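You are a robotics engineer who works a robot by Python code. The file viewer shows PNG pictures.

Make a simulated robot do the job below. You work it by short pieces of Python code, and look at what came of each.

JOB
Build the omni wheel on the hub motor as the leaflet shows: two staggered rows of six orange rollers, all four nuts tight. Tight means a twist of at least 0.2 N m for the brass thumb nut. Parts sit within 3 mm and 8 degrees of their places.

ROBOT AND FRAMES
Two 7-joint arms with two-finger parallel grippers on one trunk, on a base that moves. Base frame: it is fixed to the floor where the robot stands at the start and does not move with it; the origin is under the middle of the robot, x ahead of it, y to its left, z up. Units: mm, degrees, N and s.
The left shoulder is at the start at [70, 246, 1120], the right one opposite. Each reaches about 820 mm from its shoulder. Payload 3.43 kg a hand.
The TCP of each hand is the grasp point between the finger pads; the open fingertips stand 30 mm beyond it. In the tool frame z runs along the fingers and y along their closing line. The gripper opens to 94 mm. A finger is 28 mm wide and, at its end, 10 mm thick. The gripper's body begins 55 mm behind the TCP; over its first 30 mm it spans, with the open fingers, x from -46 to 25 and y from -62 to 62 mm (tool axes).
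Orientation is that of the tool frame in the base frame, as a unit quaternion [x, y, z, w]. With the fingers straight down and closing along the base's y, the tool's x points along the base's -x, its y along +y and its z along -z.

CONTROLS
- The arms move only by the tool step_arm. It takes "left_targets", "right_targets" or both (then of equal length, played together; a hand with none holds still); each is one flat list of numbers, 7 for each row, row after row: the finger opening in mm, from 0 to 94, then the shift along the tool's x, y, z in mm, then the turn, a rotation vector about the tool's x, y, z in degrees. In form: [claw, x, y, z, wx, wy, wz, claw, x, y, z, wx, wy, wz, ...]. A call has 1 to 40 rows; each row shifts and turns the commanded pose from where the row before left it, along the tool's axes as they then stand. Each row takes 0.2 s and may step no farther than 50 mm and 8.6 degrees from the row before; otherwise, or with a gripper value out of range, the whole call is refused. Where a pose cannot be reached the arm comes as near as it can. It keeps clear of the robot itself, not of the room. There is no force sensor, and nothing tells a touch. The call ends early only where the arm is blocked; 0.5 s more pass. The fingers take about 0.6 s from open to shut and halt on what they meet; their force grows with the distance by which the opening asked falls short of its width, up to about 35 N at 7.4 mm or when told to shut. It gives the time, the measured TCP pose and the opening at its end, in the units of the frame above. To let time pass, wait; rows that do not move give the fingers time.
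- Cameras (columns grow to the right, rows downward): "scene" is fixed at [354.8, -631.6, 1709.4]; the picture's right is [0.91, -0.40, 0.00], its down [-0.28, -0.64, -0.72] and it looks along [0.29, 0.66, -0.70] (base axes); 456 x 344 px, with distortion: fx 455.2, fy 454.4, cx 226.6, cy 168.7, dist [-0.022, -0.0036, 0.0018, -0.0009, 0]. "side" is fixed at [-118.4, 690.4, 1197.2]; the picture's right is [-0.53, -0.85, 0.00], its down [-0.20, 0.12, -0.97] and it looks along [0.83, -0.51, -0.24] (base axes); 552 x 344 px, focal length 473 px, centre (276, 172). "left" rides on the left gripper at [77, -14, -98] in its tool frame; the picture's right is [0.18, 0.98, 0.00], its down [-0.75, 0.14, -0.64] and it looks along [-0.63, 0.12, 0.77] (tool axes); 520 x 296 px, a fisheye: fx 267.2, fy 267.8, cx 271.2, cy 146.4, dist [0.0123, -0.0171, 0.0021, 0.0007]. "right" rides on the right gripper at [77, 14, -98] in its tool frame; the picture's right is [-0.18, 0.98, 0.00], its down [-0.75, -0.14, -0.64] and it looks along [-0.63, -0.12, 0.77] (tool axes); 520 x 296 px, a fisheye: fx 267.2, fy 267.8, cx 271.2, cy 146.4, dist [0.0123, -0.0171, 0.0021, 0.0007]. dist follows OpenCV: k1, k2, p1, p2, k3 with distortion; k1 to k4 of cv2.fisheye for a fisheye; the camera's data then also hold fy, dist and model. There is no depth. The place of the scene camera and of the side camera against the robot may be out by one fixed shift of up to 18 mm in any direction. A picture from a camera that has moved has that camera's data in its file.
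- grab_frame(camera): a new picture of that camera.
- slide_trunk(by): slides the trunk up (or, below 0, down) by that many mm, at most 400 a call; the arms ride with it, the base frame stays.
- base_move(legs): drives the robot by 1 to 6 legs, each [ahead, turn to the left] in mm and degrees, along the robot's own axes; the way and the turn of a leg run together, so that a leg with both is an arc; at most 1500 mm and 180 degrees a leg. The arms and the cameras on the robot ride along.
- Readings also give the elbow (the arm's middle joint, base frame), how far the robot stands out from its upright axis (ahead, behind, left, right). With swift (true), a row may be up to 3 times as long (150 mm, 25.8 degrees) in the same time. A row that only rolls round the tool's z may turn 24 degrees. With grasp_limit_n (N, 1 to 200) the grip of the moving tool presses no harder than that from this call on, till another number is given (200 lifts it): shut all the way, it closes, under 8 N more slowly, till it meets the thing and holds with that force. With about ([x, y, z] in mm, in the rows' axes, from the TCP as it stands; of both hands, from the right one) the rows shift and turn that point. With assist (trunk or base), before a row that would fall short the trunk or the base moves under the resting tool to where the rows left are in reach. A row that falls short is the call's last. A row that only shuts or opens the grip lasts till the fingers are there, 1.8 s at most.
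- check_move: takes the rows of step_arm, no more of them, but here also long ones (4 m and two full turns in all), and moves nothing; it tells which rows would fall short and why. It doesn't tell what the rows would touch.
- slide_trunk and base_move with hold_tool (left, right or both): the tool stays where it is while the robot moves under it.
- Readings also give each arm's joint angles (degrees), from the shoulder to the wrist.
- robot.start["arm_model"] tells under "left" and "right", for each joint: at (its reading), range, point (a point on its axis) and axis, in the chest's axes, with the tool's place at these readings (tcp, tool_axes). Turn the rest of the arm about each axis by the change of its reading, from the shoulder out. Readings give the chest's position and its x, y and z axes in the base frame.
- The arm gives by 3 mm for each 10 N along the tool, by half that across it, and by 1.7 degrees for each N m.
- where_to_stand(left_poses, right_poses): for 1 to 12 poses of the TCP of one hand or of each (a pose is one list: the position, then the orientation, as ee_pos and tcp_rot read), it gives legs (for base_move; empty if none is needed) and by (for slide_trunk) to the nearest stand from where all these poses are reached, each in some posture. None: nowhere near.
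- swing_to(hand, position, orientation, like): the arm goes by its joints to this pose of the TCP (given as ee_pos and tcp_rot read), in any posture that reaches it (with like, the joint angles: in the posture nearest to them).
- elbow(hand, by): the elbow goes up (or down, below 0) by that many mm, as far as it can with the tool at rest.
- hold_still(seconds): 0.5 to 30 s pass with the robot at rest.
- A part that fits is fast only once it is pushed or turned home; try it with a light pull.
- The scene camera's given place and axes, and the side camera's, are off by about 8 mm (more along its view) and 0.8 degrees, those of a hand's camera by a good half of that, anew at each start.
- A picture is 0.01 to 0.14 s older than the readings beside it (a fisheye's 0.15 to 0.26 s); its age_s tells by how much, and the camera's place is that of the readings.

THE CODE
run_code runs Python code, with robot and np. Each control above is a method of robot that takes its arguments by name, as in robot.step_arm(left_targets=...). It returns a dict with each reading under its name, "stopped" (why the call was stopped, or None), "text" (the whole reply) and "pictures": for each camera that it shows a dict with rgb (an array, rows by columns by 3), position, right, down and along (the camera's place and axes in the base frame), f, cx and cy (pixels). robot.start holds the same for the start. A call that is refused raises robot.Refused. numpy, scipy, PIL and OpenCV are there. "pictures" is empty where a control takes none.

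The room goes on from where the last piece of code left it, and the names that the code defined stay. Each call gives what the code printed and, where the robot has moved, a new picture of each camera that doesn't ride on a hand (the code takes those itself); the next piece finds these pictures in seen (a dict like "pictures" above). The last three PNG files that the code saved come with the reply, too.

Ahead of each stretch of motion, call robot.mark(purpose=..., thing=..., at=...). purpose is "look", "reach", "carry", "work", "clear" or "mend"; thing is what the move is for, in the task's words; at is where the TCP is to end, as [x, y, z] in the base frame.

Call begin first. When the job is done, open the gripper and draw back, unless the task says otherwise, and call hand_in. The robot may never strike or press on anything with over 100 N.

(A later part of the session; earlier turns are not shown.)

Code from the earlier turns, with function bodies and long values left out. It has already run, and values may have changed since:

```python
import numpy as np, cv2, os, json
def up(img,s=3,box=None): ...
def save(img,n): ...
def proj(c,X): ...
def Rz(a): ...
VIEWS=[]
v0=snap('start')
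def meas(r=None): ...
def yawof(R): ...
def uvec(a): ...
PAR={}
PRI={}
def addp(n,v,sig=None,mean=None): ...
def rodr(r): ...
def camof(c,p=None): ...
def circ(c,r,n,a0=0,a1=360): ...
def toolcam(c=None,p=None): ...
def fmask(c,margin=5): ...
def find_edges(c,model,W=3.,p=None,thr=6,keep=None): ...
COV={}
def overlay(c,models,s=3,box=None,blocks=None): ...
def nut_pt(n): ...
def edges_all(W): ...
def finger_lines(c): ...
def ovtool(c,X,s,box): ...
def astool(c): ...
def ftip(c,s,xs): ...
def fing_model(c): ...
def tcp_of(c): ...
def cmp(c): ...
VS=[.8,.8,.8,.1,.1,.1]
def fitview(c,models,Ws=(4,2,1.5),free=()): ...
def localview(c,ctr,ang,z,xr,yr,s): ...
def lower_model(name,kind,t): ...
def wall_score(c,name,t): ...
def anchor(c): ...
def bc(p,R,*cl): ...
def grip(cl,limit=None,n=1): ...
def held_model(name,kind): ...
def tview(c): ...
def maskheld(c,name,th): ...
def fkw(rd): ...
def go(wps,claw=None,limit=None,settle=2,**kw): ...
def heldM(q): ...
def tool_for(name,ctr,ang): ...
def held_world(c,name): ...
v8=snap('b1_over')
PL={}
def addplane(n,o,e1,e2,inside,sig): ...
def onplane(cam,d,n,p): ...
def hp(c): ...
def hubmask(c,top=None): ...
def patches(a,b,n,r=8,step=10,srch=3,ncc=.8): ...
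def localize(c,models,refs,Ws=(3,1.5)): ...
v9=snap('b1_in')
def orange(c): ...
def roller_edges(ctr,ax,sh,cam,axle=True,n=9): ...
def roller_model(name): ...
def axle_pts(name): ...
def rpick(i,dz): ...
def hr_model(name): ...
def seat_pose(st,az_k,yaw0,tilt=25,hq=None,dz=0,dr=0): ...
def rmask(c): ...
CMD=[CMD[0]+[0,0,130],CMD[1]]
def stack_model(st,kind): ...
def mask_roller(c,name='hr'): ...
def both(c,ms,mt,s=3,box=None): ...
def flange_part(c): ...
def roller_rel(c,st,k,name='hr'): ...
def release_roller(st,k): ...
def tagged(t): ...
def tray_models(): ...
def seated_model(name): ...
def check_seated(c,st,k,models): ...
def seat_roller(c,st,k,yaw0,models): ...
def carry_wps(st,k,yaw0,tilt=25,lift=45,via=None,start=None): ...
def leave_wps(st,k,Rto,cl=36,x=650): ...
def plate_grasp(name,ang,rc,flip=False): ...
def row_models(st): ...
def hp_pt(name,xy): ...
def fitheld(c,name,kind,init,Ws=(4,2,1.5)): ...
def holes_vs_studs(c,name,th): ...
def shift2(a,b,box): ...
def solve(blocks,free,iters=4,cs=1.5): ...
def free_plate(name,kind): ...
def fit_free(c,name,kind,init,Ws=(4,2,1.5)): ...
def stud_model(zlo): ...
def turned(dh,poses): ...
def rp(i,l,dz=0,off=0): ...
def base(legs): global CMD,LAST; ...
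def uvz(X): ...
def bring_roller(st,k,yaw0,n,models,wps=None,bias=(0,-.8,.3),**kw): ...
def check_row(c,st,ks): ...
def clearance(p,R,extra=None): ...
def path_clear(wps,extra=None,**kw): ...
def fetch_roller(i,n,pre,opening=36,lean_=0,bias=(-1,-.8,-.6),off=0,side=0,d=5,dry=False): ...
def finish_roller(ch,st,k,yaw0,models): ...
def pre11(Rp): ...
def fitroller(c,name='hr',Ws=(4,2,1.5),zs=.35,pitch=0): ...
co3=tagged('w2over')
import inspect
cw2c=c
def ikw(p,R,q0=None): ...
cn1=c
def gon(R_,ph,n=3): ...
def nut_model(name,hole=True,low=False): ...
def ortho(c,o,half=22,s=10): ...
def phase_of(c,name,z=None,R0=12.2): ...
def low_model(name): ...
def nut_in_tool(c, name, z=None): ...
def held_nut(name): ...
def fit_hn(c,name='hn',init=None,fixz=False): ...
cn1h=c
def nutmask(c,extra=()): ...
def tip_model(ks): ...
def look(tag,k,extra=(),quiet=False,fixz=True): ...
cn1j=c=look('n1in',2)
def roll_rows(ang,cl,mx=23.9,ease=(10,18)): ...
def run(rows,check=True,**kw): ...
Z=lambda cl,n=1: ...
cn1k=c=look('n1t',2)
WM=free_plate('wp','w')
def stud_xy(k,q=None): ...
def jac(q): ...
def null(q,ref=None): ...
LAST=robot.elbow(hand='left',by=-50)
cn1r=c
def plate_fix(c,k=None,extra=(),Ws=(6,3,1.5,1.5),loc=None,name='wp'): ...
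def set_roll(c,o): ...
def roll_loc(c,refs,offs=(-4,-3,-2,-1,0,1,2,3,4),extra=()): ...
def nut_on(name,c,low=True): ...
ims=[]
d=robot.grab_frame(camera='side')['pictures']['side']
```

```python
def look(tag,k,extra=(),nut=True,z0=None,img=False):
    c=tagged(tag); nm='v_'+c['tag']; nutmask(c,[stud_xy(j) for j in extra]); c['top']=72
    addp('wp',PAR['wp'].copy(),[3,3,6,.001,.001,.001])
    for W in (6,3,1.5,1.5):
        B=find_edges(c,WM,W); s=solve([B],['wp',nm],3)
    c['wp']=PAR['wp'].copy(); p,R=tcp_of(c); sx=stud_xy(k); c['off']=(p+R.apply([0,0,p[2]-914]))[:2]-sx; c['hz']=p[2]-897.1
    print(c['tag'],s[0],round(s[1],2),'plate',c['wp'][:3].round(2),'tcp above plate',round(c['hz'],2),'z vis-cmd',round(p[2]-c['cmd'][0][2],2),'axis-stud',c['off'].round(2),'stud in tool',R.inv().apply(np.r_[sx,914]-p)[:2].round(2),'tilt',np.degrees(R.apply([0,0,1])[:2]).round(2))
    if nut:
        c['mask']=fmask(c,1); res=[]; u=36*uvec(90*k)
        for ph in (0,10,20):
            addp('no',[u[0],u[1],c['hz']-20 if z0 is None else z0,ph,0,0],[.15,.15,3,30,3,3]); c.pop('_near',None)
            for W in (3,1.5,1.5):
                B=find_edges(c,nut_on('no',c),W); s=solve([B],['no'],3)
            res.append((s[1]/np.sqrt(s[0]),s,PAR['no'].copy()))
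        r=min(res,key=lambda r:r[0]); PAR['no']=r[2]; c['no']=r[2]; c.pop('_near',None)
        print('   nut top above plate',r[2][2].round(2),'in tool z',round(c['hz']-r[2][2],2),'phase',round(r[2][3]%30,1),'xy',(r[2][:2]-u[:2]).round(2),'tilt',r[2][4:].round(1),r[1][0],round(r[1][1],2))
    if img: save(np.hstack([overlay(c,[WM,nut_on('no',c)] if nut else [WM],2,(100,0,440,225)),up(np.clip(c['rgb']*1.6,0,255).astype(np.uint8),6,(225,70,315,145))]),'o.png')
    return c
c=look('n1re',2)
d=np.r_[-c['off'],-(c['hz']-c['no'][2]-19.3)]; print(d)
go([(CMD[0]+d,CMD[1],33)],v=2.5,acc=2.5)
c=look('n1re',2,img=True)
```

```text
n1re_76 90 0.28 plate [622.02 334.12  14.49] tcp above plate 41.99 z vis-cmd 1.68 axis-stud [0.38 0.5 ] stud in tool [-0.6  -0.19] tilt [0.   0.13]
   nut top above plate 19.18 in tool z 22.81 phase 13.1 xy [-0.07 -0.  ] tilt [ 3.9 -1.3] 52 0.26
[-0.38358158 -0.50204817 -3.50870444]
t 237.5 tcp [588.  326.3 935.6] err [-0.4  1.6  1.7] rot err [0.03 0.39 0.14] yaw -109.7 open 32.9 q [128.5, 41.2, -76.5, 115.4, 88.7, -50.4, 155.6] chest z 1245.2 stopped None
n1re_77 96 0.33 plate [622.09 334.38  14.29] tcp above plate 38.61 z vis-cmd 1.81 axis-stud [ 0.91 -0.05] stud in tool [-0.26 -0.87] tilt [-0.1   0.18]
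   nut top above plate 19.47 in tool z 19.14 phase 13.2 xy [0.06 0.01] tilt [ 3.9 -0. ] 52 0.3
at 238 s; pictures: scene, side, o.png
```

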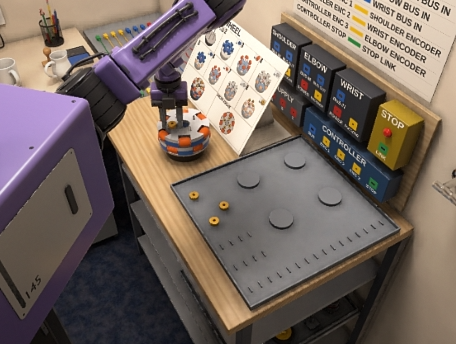

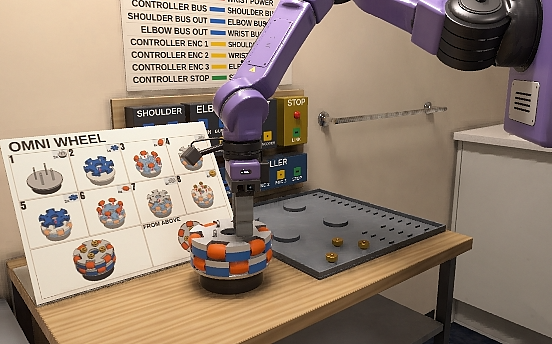

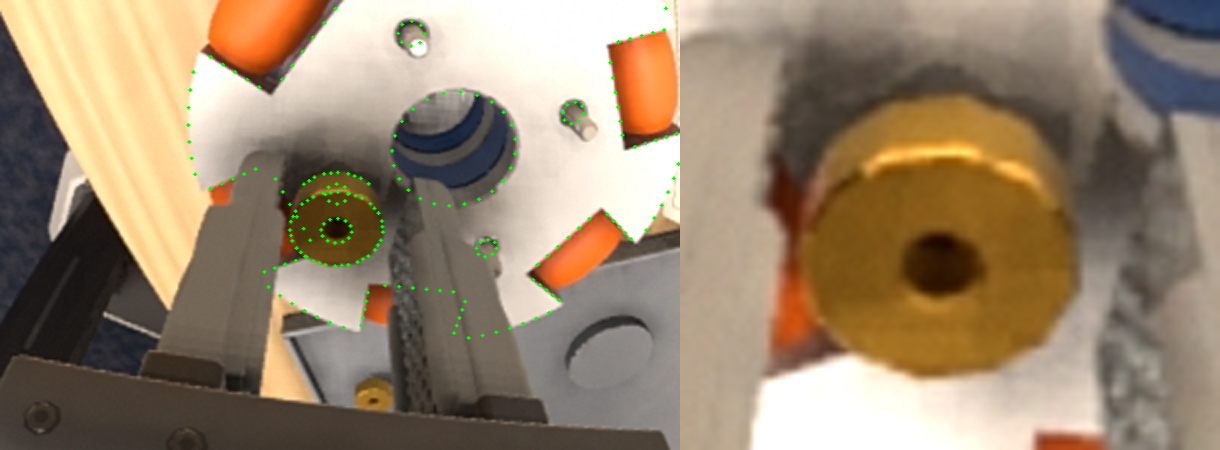

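```python
robot.mark(purpose='work',thing='first brass thumb nut',at=[586.5,324.8,931.])
dd=CMD[1].inv().apply([-.6,0,0])
run([[33,dd[0],dd[1],0,0,0,0],[0,0,0,0,0,0,0],[0,0,0,1.5,0,0,0]]+roll_rows(150,0,ease=(12,))+Z(0,2),grasp_limit_n=12)
c=look('n1t',2,img=True); print(LAST['left_elbow'])
```

```text
t 240.9 tcp [588.  325.6 934.2] err [0.2 0.9 1.8] rot err [ 0.31  0.05 -0.18] yaw 100.0 open 24.1 q [128.0, 41.1, -76.3, 115.8, 90.0, -50.6, 4.3] chest z 1244.8 stopped None
n1t_78 105 0.3 plate [622.13 334.16  13.76] tcp above plate 37.78 z vis-cmd 2.48 axis-stud [-0.3 -0.1] stud in tool [-0.05 -0.31] tilt [0.25 0.37]
   nut top above plate 17.97 in tool z 19.81 phase 14.2 xy [-0.19 -0.09] tilt [-3.7 -1.4] 43 0.29
[631.9, 89.1, 1359.8]
at 241 s; pictures: scene, side, o.png
```

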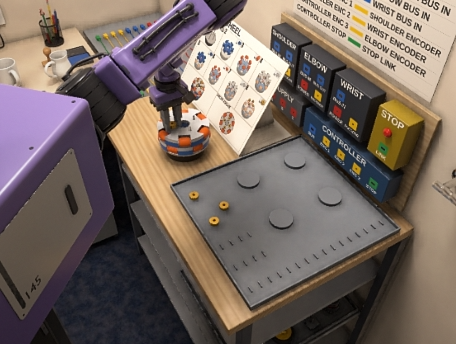

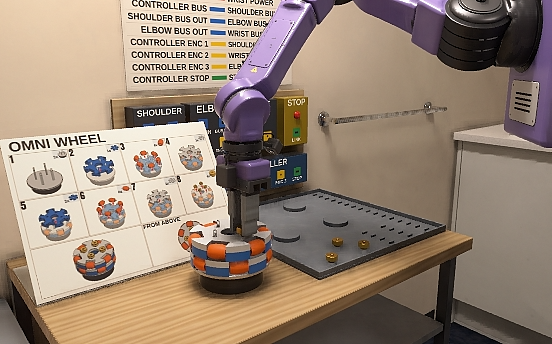

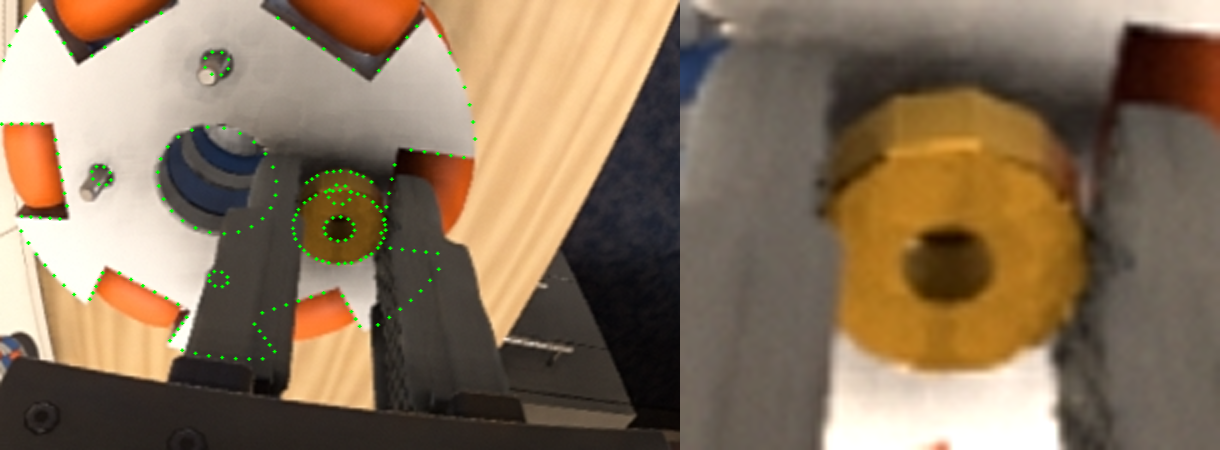

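```python
run([[0,0,0,.5,0,0,0]]+roll_rows(165,0,ease=(12,))+Z(0,2))
c=look('n1t',2,img=False); print(LAST['left_elbow'])
run([[33,0,0,0,0,0,0]]+roll_rows(-315,33,ease=(12,))+Z(33,2))
c=look('n1t',2,img=True); print(LAST['left_elbow'])
```

```text
t 243.2 tcp [586.8 326.  933.4] err [-1.   1.3  1.5] rot err [ 0.12  0.39 -0.25] yaw -65.1 open 24.1 q [127.0, 40.9, -76.0, 115.6, 90.3, -51.4, -160.2] chest z 1244.9 stopped None
n1t_79 110 0.26 plate [622.64 332.66  11.64] tcp above plate 37.1 z vis-cmd 2.3 axis-stud [ 0.04 -0.53] stud in tool [0.5  0.19] tilt [0.17 0.3 ]
   nut top above plate 18.31 in tool z 18.79 phase 1.1 xy [-0.26 -0.13] tilt [3.5 2. ] 41 0.22
[633.0, 87.5, 1359.8]
t 247.2 tcp [586.1 325.6 933.4] err [-1.7  0.9  1.5] rot err [0.25 0.27 0.46] yaw -109.4 open 33.1 q [128.1, 41.5, -75.9, 115.6, 89.8, -49.8, 154.6] chest z 1246.5 stopped None
n1t_80 91 0.31 plate [622.84 334.59  15.6 ] tcp above plate 35.9 z vis-cmd 1.1 axis-stud [-0.58  0.2 ] stud in tool [0.01 0.61] tilt [0.15 0.49]
   nut top above plate 17.85 in tool z 18.04 phase 0.5 xy [-0.24  0.07] tilt [-1.  -0.5] 54 0.34
[631.8, 94.2, 1360.9]
at 247 s; pictures: scene, side, o.png
```

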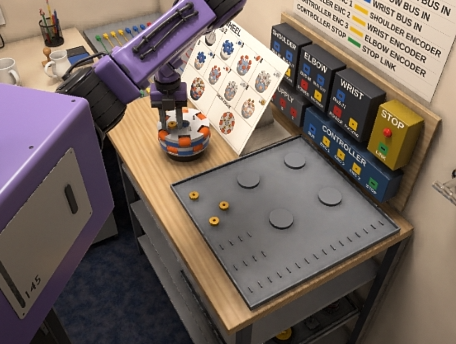

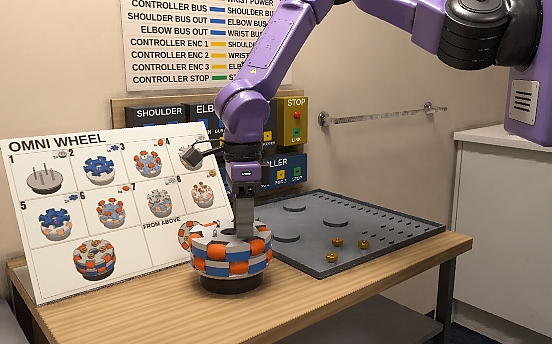

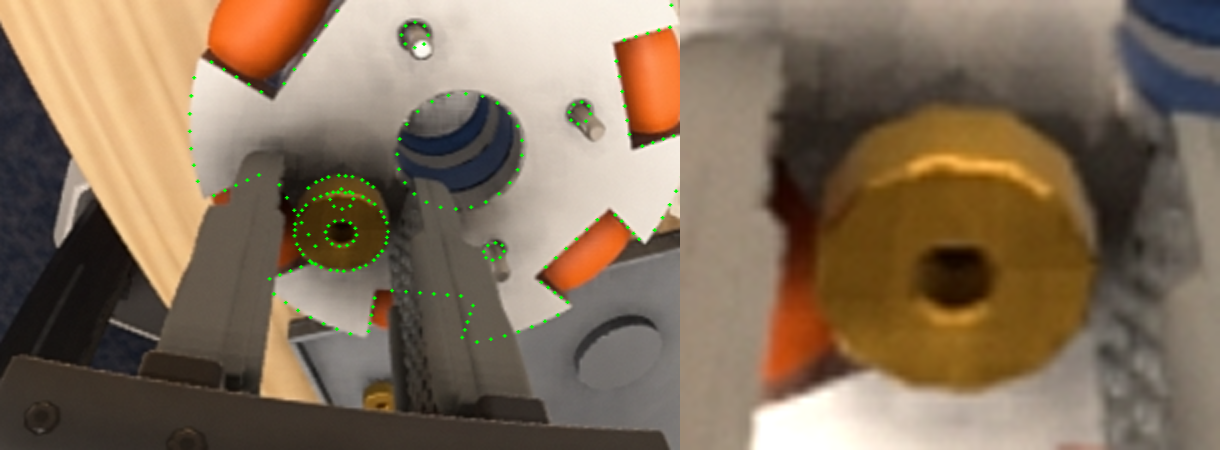

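```python
def stroke(ang,dz=0.,cl=0):
    s=np.sign(ang); mid=roll_rows(ang-s*16,cl,ease=(17,))
    return [[cl,0,0,dz/2,0,0,s*8]]+mid+[[cl,0,0,dz/2,0,0,s*8]]
SREF=robot.grab_frame(camera='scene')['pictures']['scene']; DREF=robot.grab_frame(camera='side')['pictures']['side']
run([[0,0,0,0,0,0,0]]+stroke(300,1.2)+Z(0,2),grasp_limit_n=8)
c=look('n1t',2,img=False); print(LAST['left_elbow'])
run([[33,0,0,0,0,0,0]]+stroke(-300,0,33)+Z(33,2))
c=look('n1t',2,img=True); print(LAST['left_elbow'])
```

```text
t 251.6 tcp [586.6 324.8 932. ] err [-1.3  0.1  1.3] rot err [-0.23  0.21 -0.06] yaw -49.9 open 23.5 q [126.5, 41.7, -75.7, 115.2, 91.2, -52.0, -145.3] chest z 1244.3 stopped None
n1t_81 102 0.32 plate [622.32 335.64  13.76] tcp above plate 34.9 z vis-cmd 1.3 axis-stud [-0.18 -0.23] stud in tool [0.06 0.29] tilt [ 0.34 -0.17]
   nut top above plate 16.6 in tool z 18.29 phase 1.4 xy [-0.14 -0.15] tilt [-1.3  0.7] 40 0.29
[634.0, 91.7, 1358.2]
t 255.6 tcp [586.5 325.1 932. ] err [-1.4  0.4  1.3] rot err [0.16 0.2  0.05] yaw -109.8 open 32.4 q [127.8, 41.8, -75.8, 115.3, 89.8, -50.1, 154.5] chest z 1246.2 stopped None
n1t_82 94 0.33 plate [620.48 334.3   14.97] tcp above plate 35.72 z vis-cmd 2.13 axis-stud [-0.35  0.14] stud in tool [-0.02  0.38] tilt [0.07 0.26]
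   nut top above plate 16.92 in tool z 18.8 phase 1.4 xy [ 0.   -0.01] tilt [-0.6  0.9] 46 0.35
[632.2, 93.1, 1360.1]
at 256 s; pictures: scene, side, o.png
```

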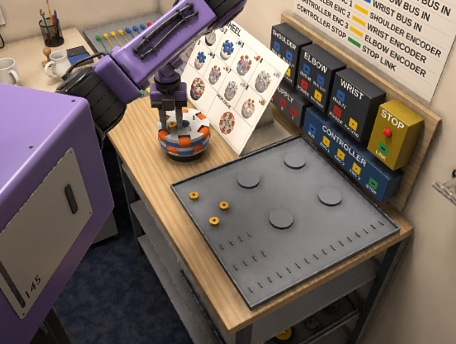

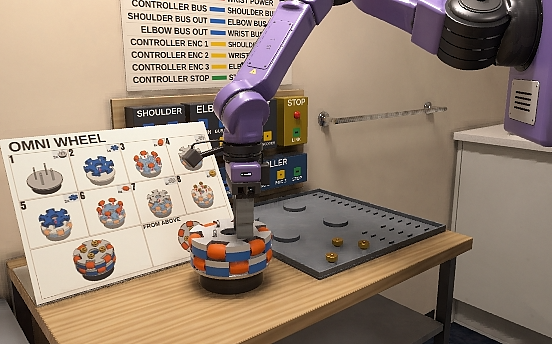

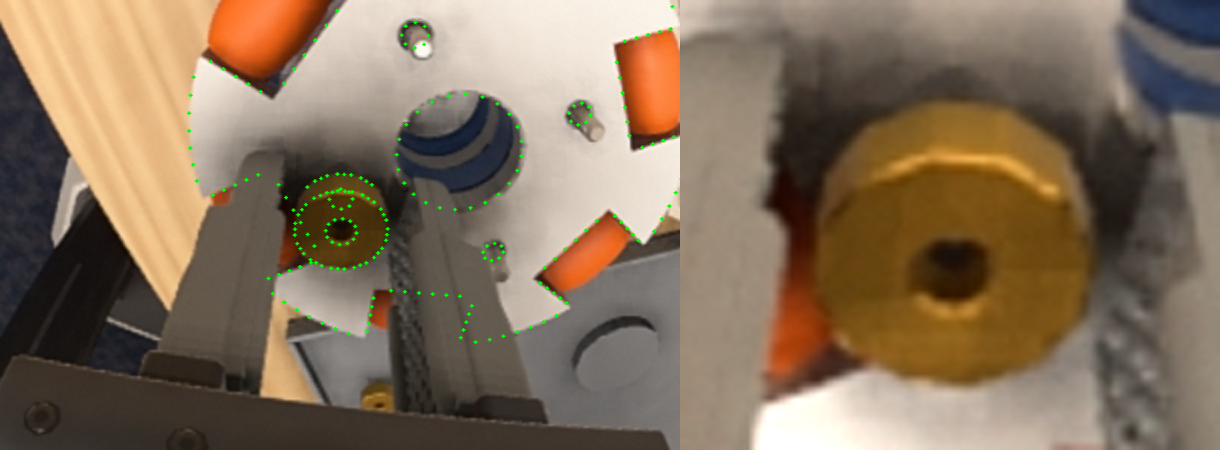

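```python
run([[0,0,0,0,0,0,0]]+stroke(330,1.2)+Z(0,2),grasp_limit_n=6)
c=look('n1t',2,img=False); print(LAST['left_elbow'])
d=robot.grab_frame(camera='side')['pictures']['side']; save(up(d['rgb'],7,(180,190,290,275)),'side.png')
assert abs(c['wp'][2]-14.3)<4
run([[33,0,0,0,0,0,0]]+stroke(-330,0,33)+Z(33,2))
c=look('n1t',2,img=True); print(LAST['left_elbow'])
```

```text
t 260.5 tcp [586.7 325.  930.9] err [-1.2  0.3  1.4] rot err [-0.19  0.17 -0.18] yaw -80.0 open 24.0 q [107.4, 37.3, -71.1, 115.0, 108.0, -67.8, -172.6] chest z 1245.8 stopped None
n1t_83 106 0.32 plate [621.66 334.24  14.15] tcp above plate 34.88 z vis-cmd 2.49 axis-stud [-0.14  0.6 ] stud in tool [-0.61  0.03] tilt [ 0.25 -0.01]
   nut top above plate 16.55 in tool z 18.34 phase 28.8 xy [-0.1  -0.03] tilt [3.4 1.9] 38 0.24
[660.9, 53.9, 1300.2]
t 265.0 tcp [587.  324.8 931.8] err [-0.9  0.1  2.3] rot err [0.09 0.29 0.21] yaw -109.6 open 32.7 q [124.6, 41.3, -74.8, 115.1, 92.6, -52.6, 154.8] chest z 1245.8 stopped None
n1t_84 93 0.26 plate [622.33 334.38  14.56] tcp above plate 33.14 z vis-cmd 0.74 axis-stud [-0.57  0.38] stud in tool [-0.17  0.67] tilt [0.09 0.11]
   nut top above plate 15.67 in tool z 17.47 phase 1.5 xy [-0.1  0. ] tilt [-0.6  0.5] 54 0.38
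[640.2, 87.6, 1351.9]
at 265 s; pictures: scene, side, side.png, o.png
```

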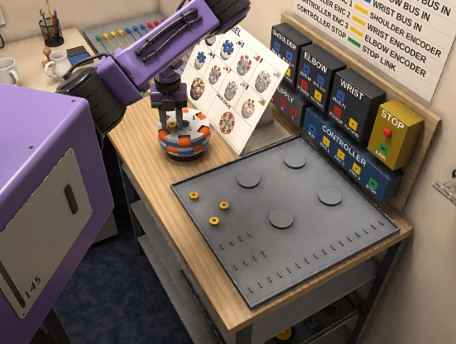

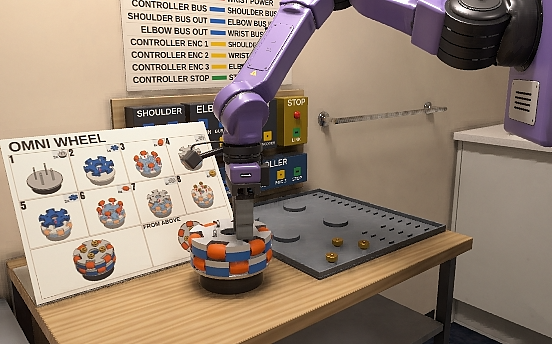

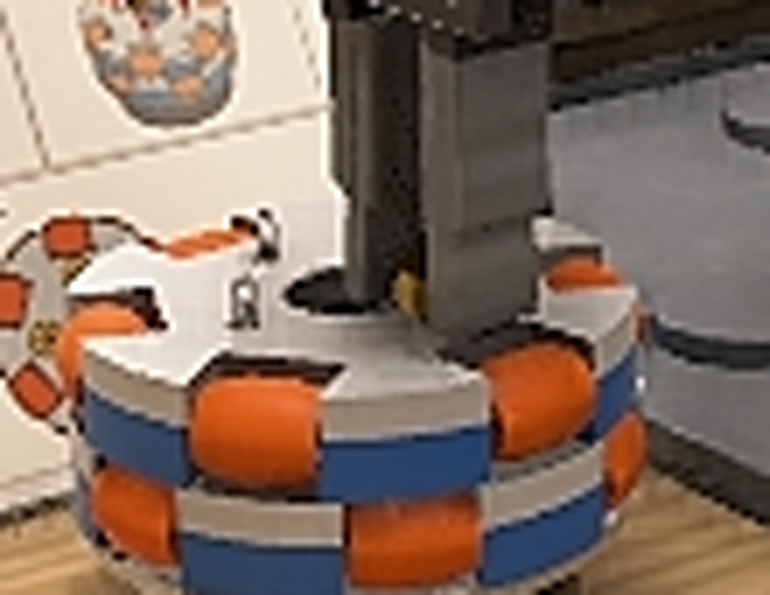

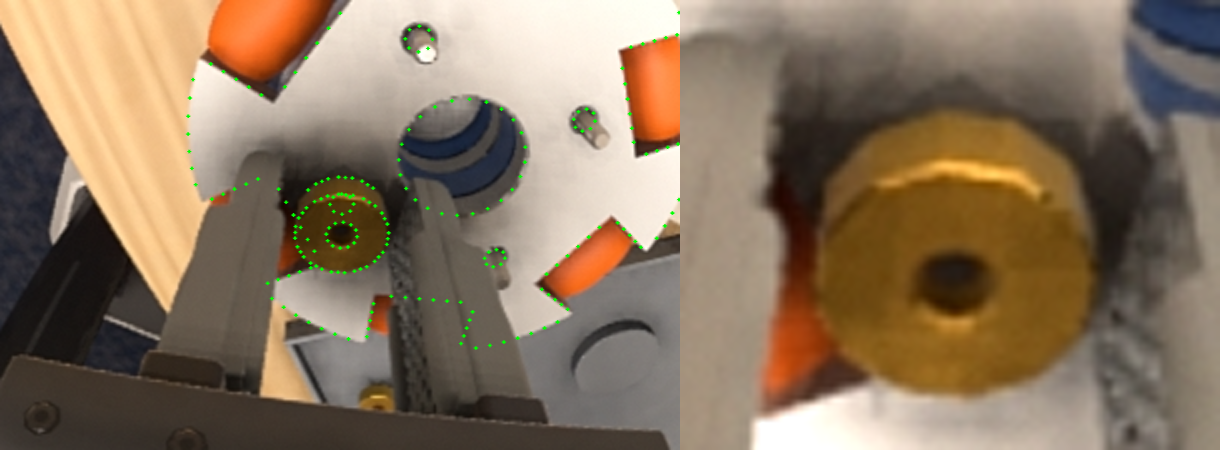

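```python
dd=CMD[1].inv().apply([.4,-.2,.8])
run([[33,*dd,0,0,0],[0,0,0,0,0,0,0]]+stroke(165,.6)+Z(0,2),grasp_limit_n=6)
c=look('n1t',2,img=False); ca=c
print('phase in tool',(c['no'][3]+c['wp'][2]-yawof(tcp_of(c)[1]))%30)
assert abs(c['wp'][2]-14.3)<3
run(stroke(150,.4)+Z(0,2))
c=look('n1t',2,img=True); print(LAST['left_elbow'])
print('phase in tool',(c['no'][3]+c['wp'][2]-yawof(tcp_of(c)[1]))%30)
```

```text
t 268.2 tcp [586.8 324.5 932.1] err [-1.5  0.   2.4] rot err [-0.14  0.25 -0.27] yaw 84.9 open 23.8 q [120.5, 40.2, -73.9, 115.3, 96.6, -56.4, -10.3] chest z 1244.1 stopped None
n1t_85 110 0.34 plate [621.63 333.35  12.81] tcp above plate 34.05 z vis-cmd 1.45 axis-stud [-0.33 -0.89] stud in tool [-0.92 -0.25] tilt [0.14 0.07]
   nut top above plate 14.99 in tool z 19.06 phase 17.0 xy [-0.2  -0.03] tilt [-2.8  0.3] 42 0.32
phase in tool 4.934936637717982
t 270.5 tcp [587.2 324.8 930.8] err [-1.1  0.3  1.5] rot err [-0.1   0.26 -0.09] yaw -64.9 open 23.7 q [109.4, 37.6, -71.5, 115.3, 106.3, -65.9, -158.2] chest z 1244.1 stopped None
n1t_86 107 0.23 plate [622.35 333.07  12.84] tcp above plate 33.75 z vis-cmd 1.56 axis-stud [-0.25 -0.03] stud in tool [-0.08  0.24] tilt [0.28 0.13]
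   nut top above plate 15.35 in tool z 18.4 phase 13.1 xy [-0.13 -0.09] tilt [1.  3.5] 41 0.38
[659.4, 55.1, 1305.1]
phase in tool 0.9342189811018784
at 271 s; pictures: scene, side, o.png
```

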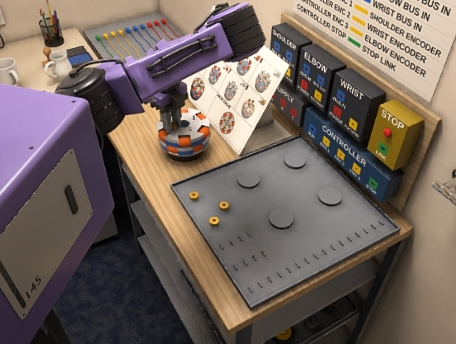

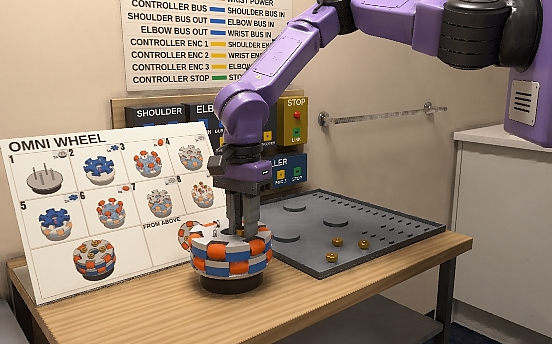

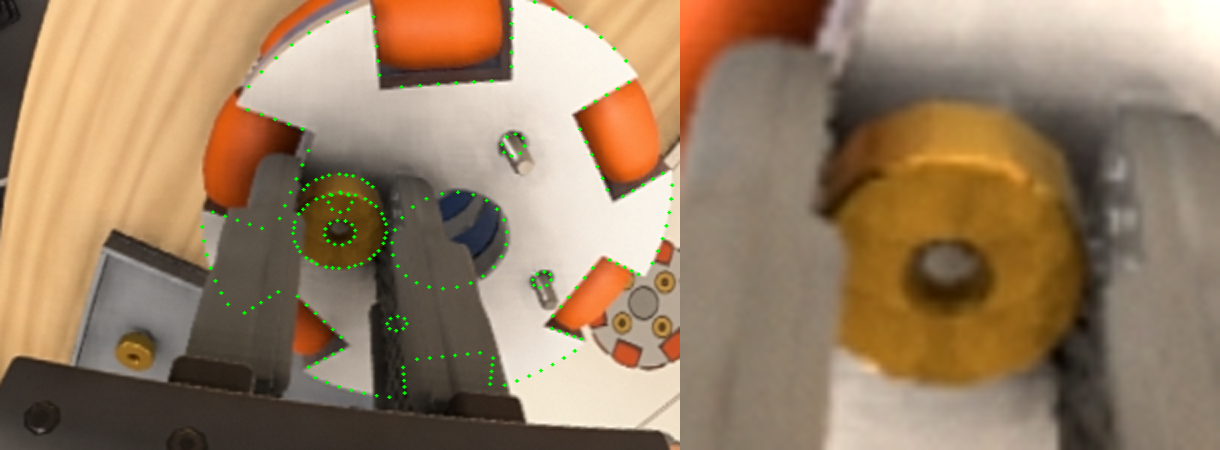

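```python
cb=c
run([[33,0,0,0,0,0,0]]+stroke(-315,0,33)+Z(33,2))
c=look('n1t',2,img=False); print(LAST['left_elbow'])
V={v['tag']:v for v in VIEWS}
def nut_top(c,s=10,half=14):
    q=c['no']; w=c['wp']; o=np.r_[w[:2]+Rz(w[2]).apply([q[0],q[1],0])[:2],897.1+q[2]]
    g=(np.arange(2*half*s)+.5)/s-half; X,Y=np.meshgrid(g,-g); P=Rz(w[2]).apply(np.stack([X,Y,0*X],-1).reshape(-1,3))+o
    uv=proj(camof(c),P).reshape(2*half*s,2*half*s,2).astype(np.float32); im=cv2.remap(c['rgb'],uv[...,0],uv[...,1],cv2.INTER_CUBIC).astype(np.float32)
    g_=im[...,0]+im[...,1]; r=np.hypot(X,Y); m=((r>4.8)&(r<11)).astype(np.float32)
    lo=cv2.GaussianBlur(g_*m,(0,0),2*s)/(cv2.GaussianBlur(m,(0,0),2*s)+1e-6); return np.clip(128+(g_/(lo+1e-6)-1)*1500*m,0,255).astype(np.uint8)
ts=['n1re_77','n1t_80','n1t_82','n1t_84','n1t_85','n1t_86',c['tag'],'n1t_78']
ims=[nut_top(V[t]) for t in ts]; save(np.vstack([np.hstack(ims[:4]),np.hstack(ims[4:])]),'o.png')
```

```text
t 274.7 tcp [587.2 324.4 930.4] err [-1.1 -0.1  1.1] rot err [0.16 0.2  0.14] yaw -109.7 open 32.9 q [125.7, 41.4, -75.1, 115.4, 92.0, -51.5, 154.2] chest z 1244.6 stopped None
n1t_87 94 0.29 plate [621.69 333.99  14.7 ] tcp above plate 33.38 z vis-cmd 1.18 axis-stud [-0.45 -0.2 ] stud in tool [0.34 0.36] tilt [0.16 0.26]
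   nut top above plate 14.83 in tool z 18.55 phase 12.0 xy [-0.07 -0.04] tilt [-0.8 -0. ] 51 0.29
[640.0, 90.6, 1355.8]
at 275 s; pictures: scene, side, o.png
```

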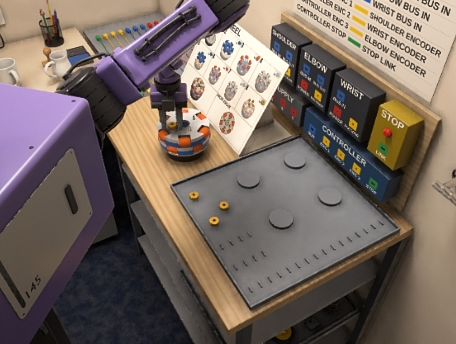

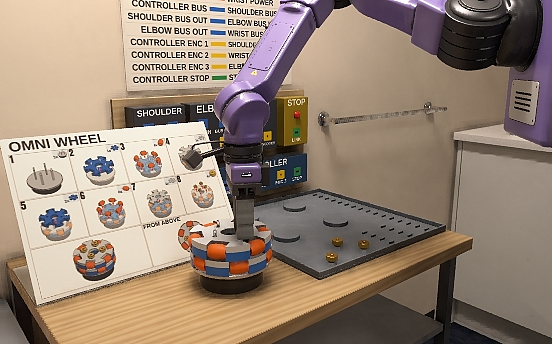

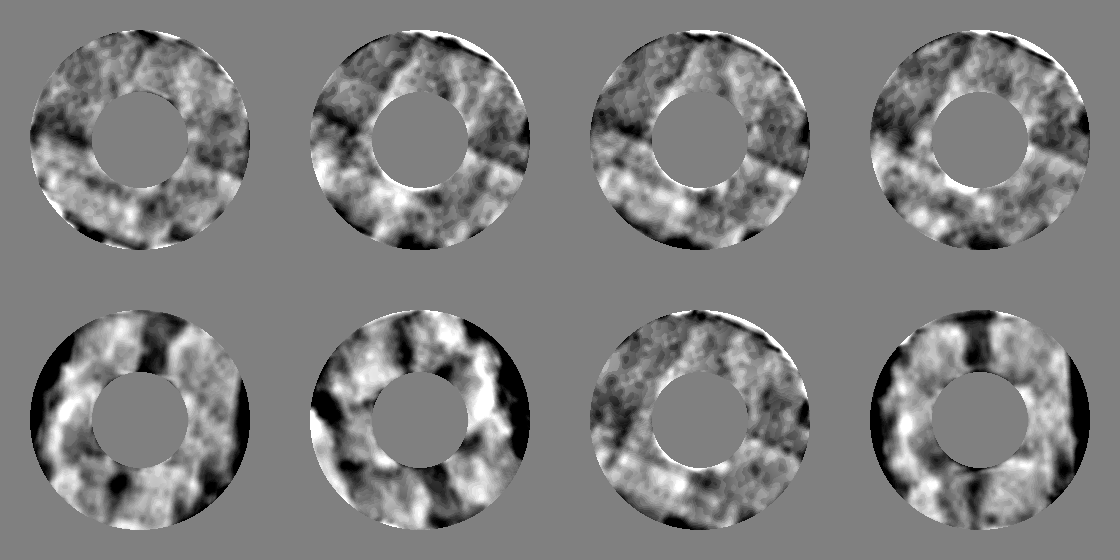

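```python
def ph_tool(c): return round((c['no'][3]+c['wp'][2]-yawof(tcp_of(c)[1])+15)%30-15,1)
print(ph_tool(c))
run([[33,0,0,0,0,0,14],[0,0,0,0,0,0,0]]+[[0,0,0,0,0,0,x] for x in (8,12,12,8,5)]+Z(0,2),grasp_limit_n=10)
c=look('n1t',2,img=True); print(ph_tool(c))
```

```text
-13.5
t 277.5 tcp [586.9 324.8 929.8] err [-1.4  0.3  0.5] rot err [-0.1   0.07 -0.38] yaw -169.2 open 23.6 q [125.1, 41.4, -75.1, 115.2, 92.6, -52.8, 95.2] chest z 1245.7 stopped None
n1t_88 83 0.21 plate [622.68 334.9   13.62] tcp above plate 32.81 z vis-cmd 0.62 axis-stud [ 0.23 -0.37] stud in tool [-0.15 -0.41] tilt [0.41 0.13]
   nut top above plate 15.58 in tool z 17.23 phase 28.3 xy [-0.01 -0.22] tilt [ 0.8 -2.7] 43 0.21
1.1
at 277 s; pictures: scene, side, o.png
```

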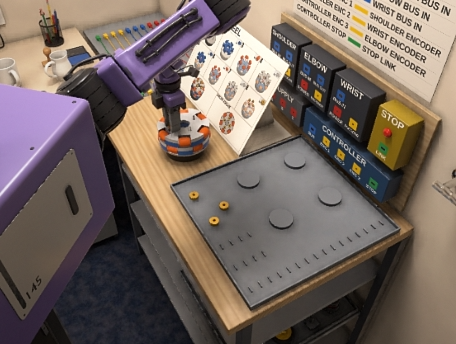

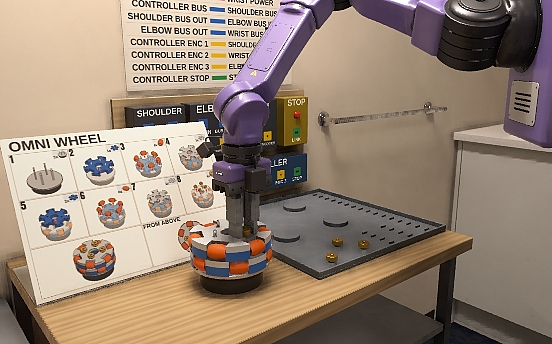

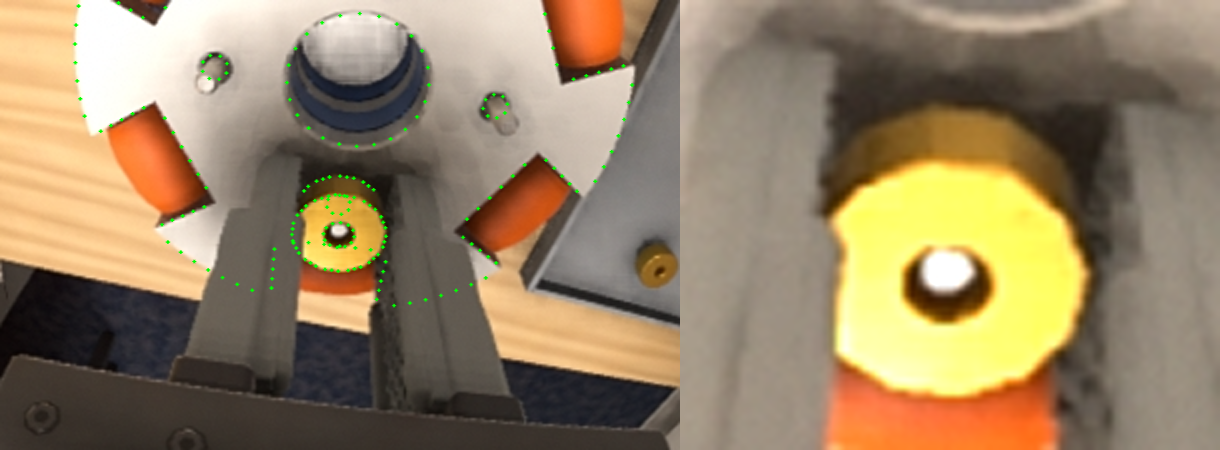

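```python
for a in (75,75,75):
    run([[0,0,0,0,0,0,x*a/75] for x in (8,18,23,18,8)]+Z(0,2))
    c=look('n1t',2,img=True); print('in tool',ph_tool(c))
    if abs(c['wp'][2]-13.6)>2 or abs(ph_tool(c))>5: break
```

```text
t 278.9 tcp [587.1 323.3 930.9] err [-1.2 -1.2  1.6] rot err [-0.13  0.42 -0.17] yaw 116.0 open 23.6 q [121.7, 40.5, -74.1, 115.3, 95.4, -55.2, 20.7] chest z 1246.0 stopped None
n1t_89 96 0.29 plate [622.36 333.73  12.63] tcp above plate 33.01 z vis-cmd 0.81 axis-stud [-0.01 -0.63] stud in tool [-0.56 -0.28] tilt [ 0.   -0.03]
   nut top above plate 14.5 in tool z 18.5 phase 17.1 xy [-0.11 -0.08] tilt [-1.2  0.5] 41 0.44
in tool 3.7
t 280.4 tcp [587.4 324.9 930.1] err [-0.9  0.4  0.8] rot err [-0.2   0.27  0.06] yaw 41.2 open 23.9 q [119.0, 40.0, -73.6, 115.3, 97.8, -57.6, -53.9] chest z 1246.2 stopped None
n1t_90 90 0.29 plate [621.51 333.73  12.85] tcp above plate 33.42 z vis-cmd 1.23 axis-stud [0.23 0.18] stud in tool [0.29 0.02] tilt [0.06 0.05]
   nut top above plate 14.6 in tool z 18.82 phase 21.0 xy [-0.01  0.04] tilt [-3.  -0.8] 44 0.34
in tool -7.3
at 280 s; pictures: scene, side, o.png
```

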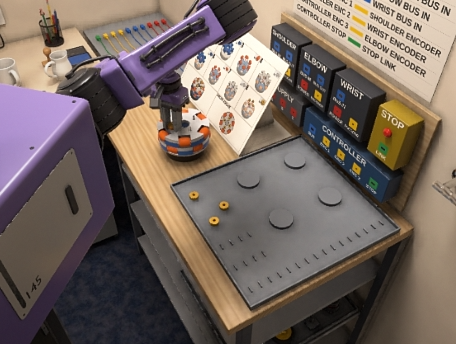

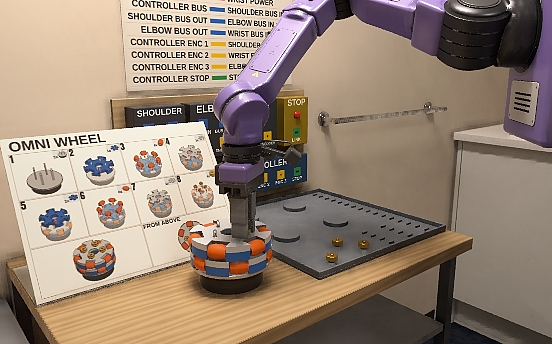

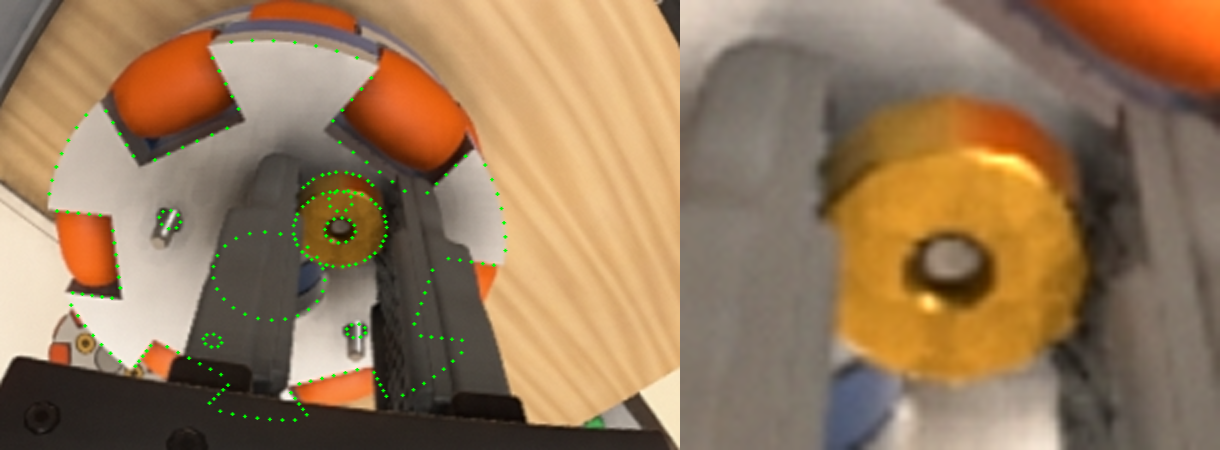

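```python
run([[0,0,0,0,0,0,0]]+[[0,0,0,0,0,0,x] for x in (4,6,6,4)]+Z(0,3),grasp_limit_n=200)
c=look('n1T',2,img=True); print('in tool',ph_tool(c))
```

```text
t 282.1 tcp [587.5 324.9 930. ] err [-0.8  0.4  0.7] rot err [-0.22  0.28  0.4 ] yaw 21.6 open 23.2 q [117.5, 39.8, -73.1, 115.2, 99.1, -58.8, -73.3] chest z 1244.3 stopped None
n1T_91 81 0.35 plate [621.88 332.74  14.07] tcp above plate 33.41 z vis-cmd 1.22 axis-stud [0.03 0.3 ] stud in tool [ 0.13 -0.27] tilt [ 0.17 -0.04]
   nut top above plate 14.29 in tool z 19.12 phase 6.6 xy [-0.06  0.24] tilt [-1.7 -1. ] 39 0.21
in tool -0.7
at 282 s; pictures: scene, side, o.png
```

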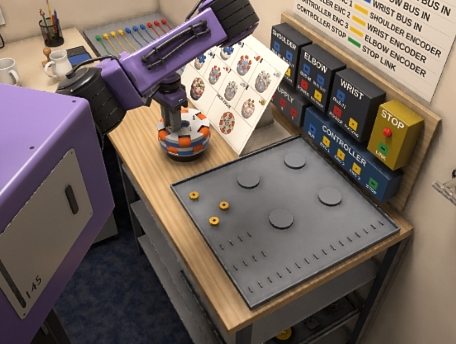

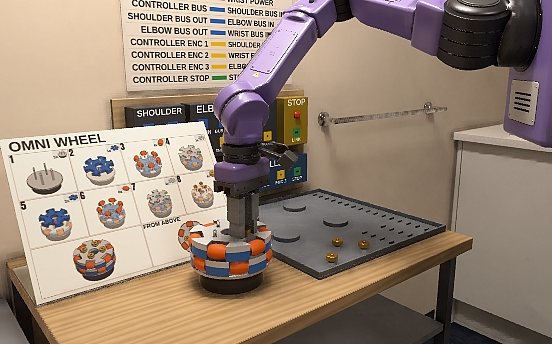

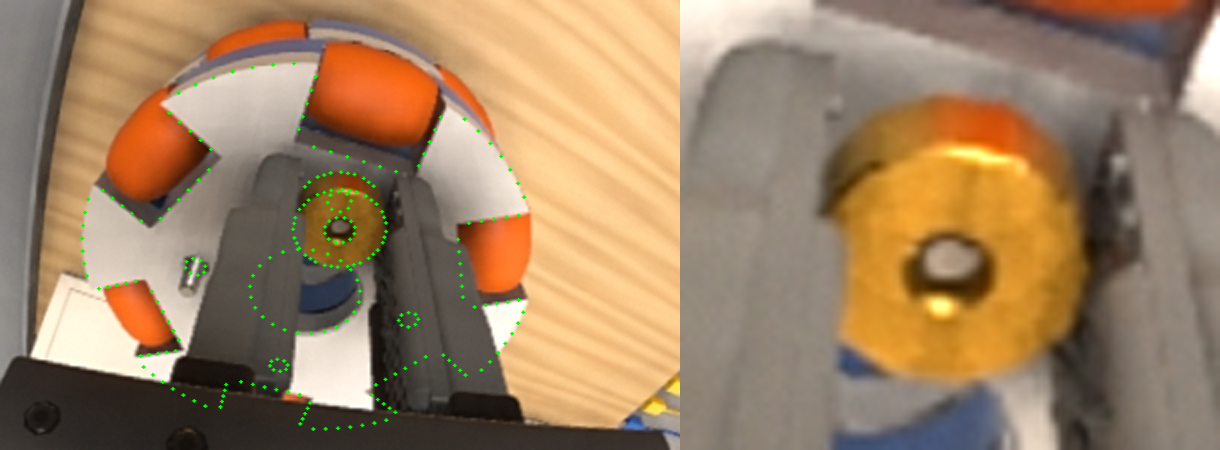

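```python
run([[0,0,0,0,0,0,x] for x in (4,6,5)]+Z(0,3))
c=look('n1T',2,img=True); print('in tool',ph_tool(c))
```

```text
t 283.8 tcp [587.4 324.8 930. ] err [-0.9  0.3  0.7] rot err [-0.11  0.07  0.26] yaw 6.4 open 23.2 q [116.0, 39.4, -72.7, 115.3, 100.7, -60.1, -88.6] chest z 1244.5 stopped None
n1T_92 91 0.35 plate [621.81 333.01  14.03] tcp above plate 33.34 z vis-cmd 1.15 axis-stud [0.17 0.33] stud in tool [ 0.2  -0.31] tilt [0.41 0.01]
   nut top above plate 14.13 in tool z 19.21 phase 19.0 xy [0.05 0.29] tilt [-1.7 -0.8] 42 0.27
in tool -3.1
at 284 s; pictures: scene, side, o.png
```

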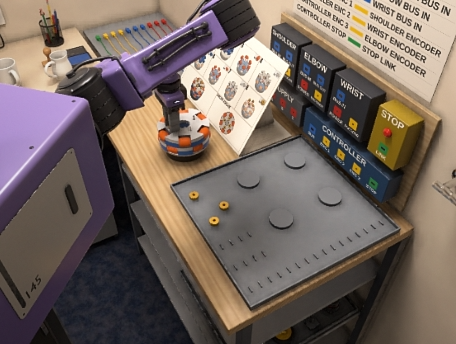

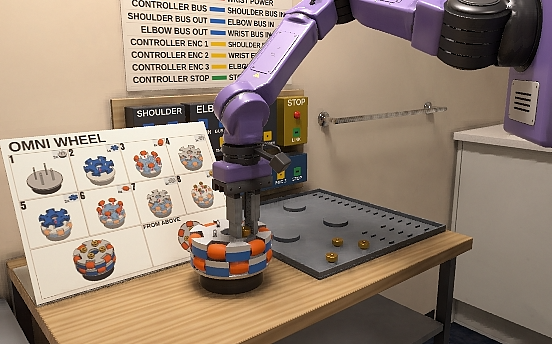

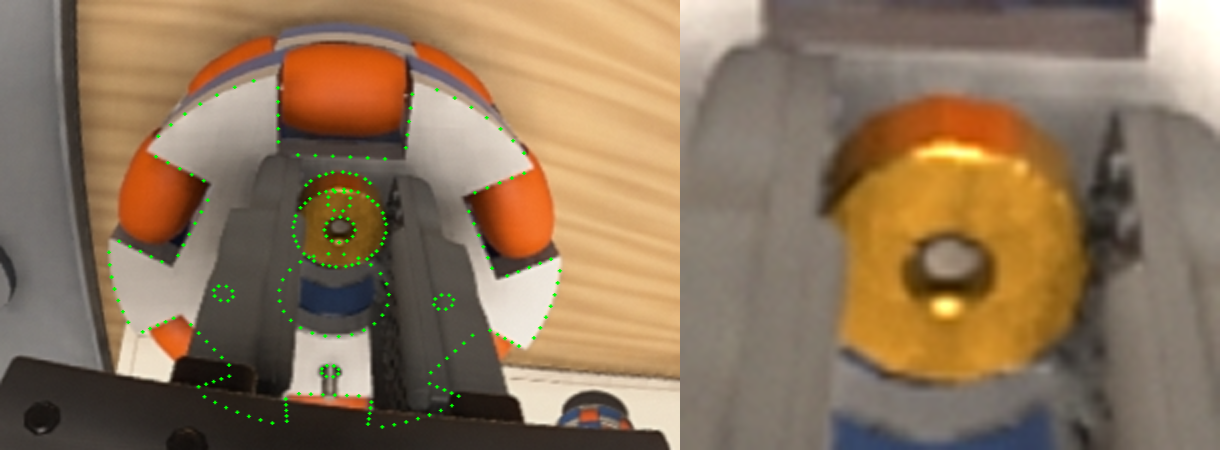

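```python
def lag():
    p,R=meas(); return round((R*CMD[1].inv()).as_rotvec(degrees=True)[2],2)
for a in (20,20,20):
    run([[0,0,0,0,0,0,x*a/20] for x in (5,9,6)]+Z(0,3))
    c=look('n1T',2,img=True); print('in tool',ph_tool(c),'lag',lag())
    if abs(c['wp'][2]-14.05)>1.2 or abs(ph_tool(c)+2)>6 or lag()>.75: break
```

```text
t 285.1 tcp [587.5 324.7 930.1] err [-0.8  0.2  0.8] rot err [0.07 0.16 0.06] yaw -13.8 open 23.2 q [114.3, 38.8, -72.4, 115.4, 102.3, -61.5, -108.3] chest z 1244.2 stopped None
n1T_93 78 0.28 plate [621.56 332.78  14.02] tcp above plate 33.28 z vis-cmd 1.09 axis-stud [0.28 0.3 ] stud in tool [ 0.2  -0.36] tilt [0.3  0.05]
   nut top above plate 14.04 in tool z 19.24 phase 1.6 xy [0.05 0.14] tilt [-0.3 -0.4] 39 0.35
in tool -0.6 lag 0.06
t 286.4 tcp [587.5 324.7 930. ] err [-0.8  0.2  0.7] rot err [-0.12  0.05  0.23] yaw -33.6 open 23.2 q [113.7, 38.8, -72.3, 115.3, 102.8, -62.2, -127.9] chest z 1244.2 stopped None
n1T_94 97 0.23 plate [621.58 331.67  13.88] tcp above plate 33.33 z vis-cmd 1.14 axis-stud [0.21 0.21] stud in tool [ 0.05 -0.29] tilt [ 0.26 -0.13]
   nut top above plate 14.15 in tool z 19.19 phase 18.2 xy [-0.04  0.05] tilt [ 1.8 -0. ] 38 0.35
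in tool 5.7 lag 0.23
at 286 s; pictures: scene, side, o.png
```

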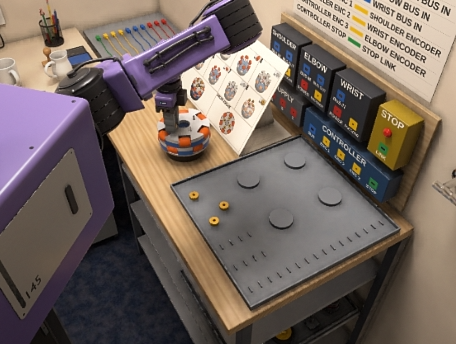

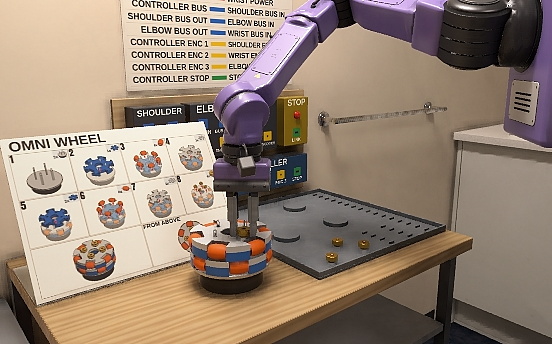

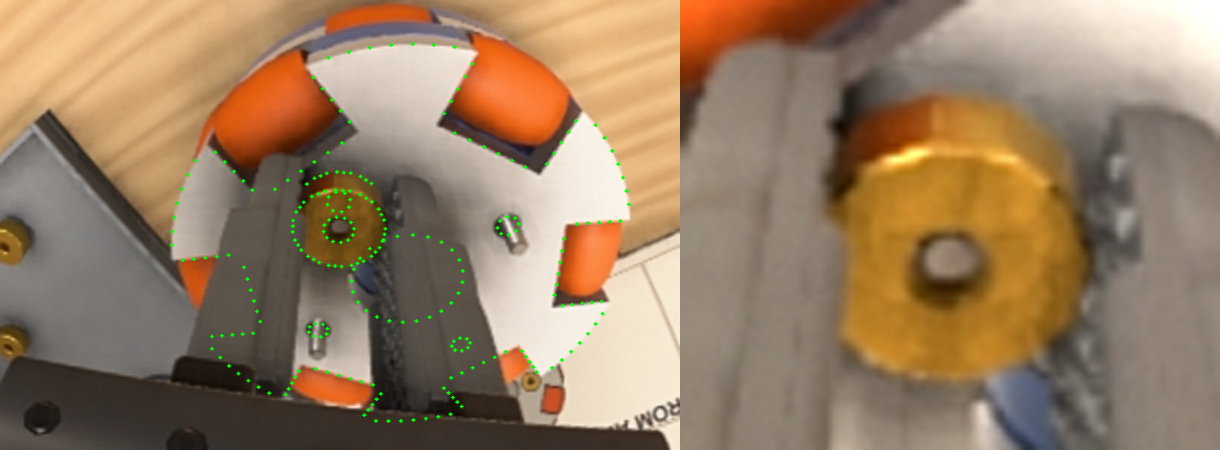

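```python
V={v['tag']:v for v in VIEWS}
ts=['n1t_88','n1t_89','n1t_90','n1T_91','n1T_92','n1T_93','n1T_94','n1t_86']
def tool_ortho(c,z=19.2,s=10,half=16):
    g=(np.arange(2*half*s)+.5)/s-half; Y,X=np.meshgrid(g,-g); P=np.stack([X,Y,0*X+z],-1).reshape(-1,3)
    uv=proj(toolcam(),P).reshape(2*half*s,2*half*s,2).astype(np.float32); return cv2.remap(c['rgb'],uv[...,0],uv[...,1],cv2.INTER_CUBIC)
ims=[]
for t in ts:
    im=tool_ortho(V[t],half=16).copy(); cv2.putText(im,'%s %.1f'%(t,V[t]['rd']['left_opening']),(2,14),0,.5,(0,255,0),1); ims.append(im)
save(np.vstack([np.hstack(ims[:4]),np.hstack(ims[4:])]),'o.png')
d=robot.grab_frame(camera='side')['pictures']['side']; save(up(d['rgb'],12,(205,205,280,255)),'side.png')
```

```text
at 286 s; pictures: o.png, side.png
```

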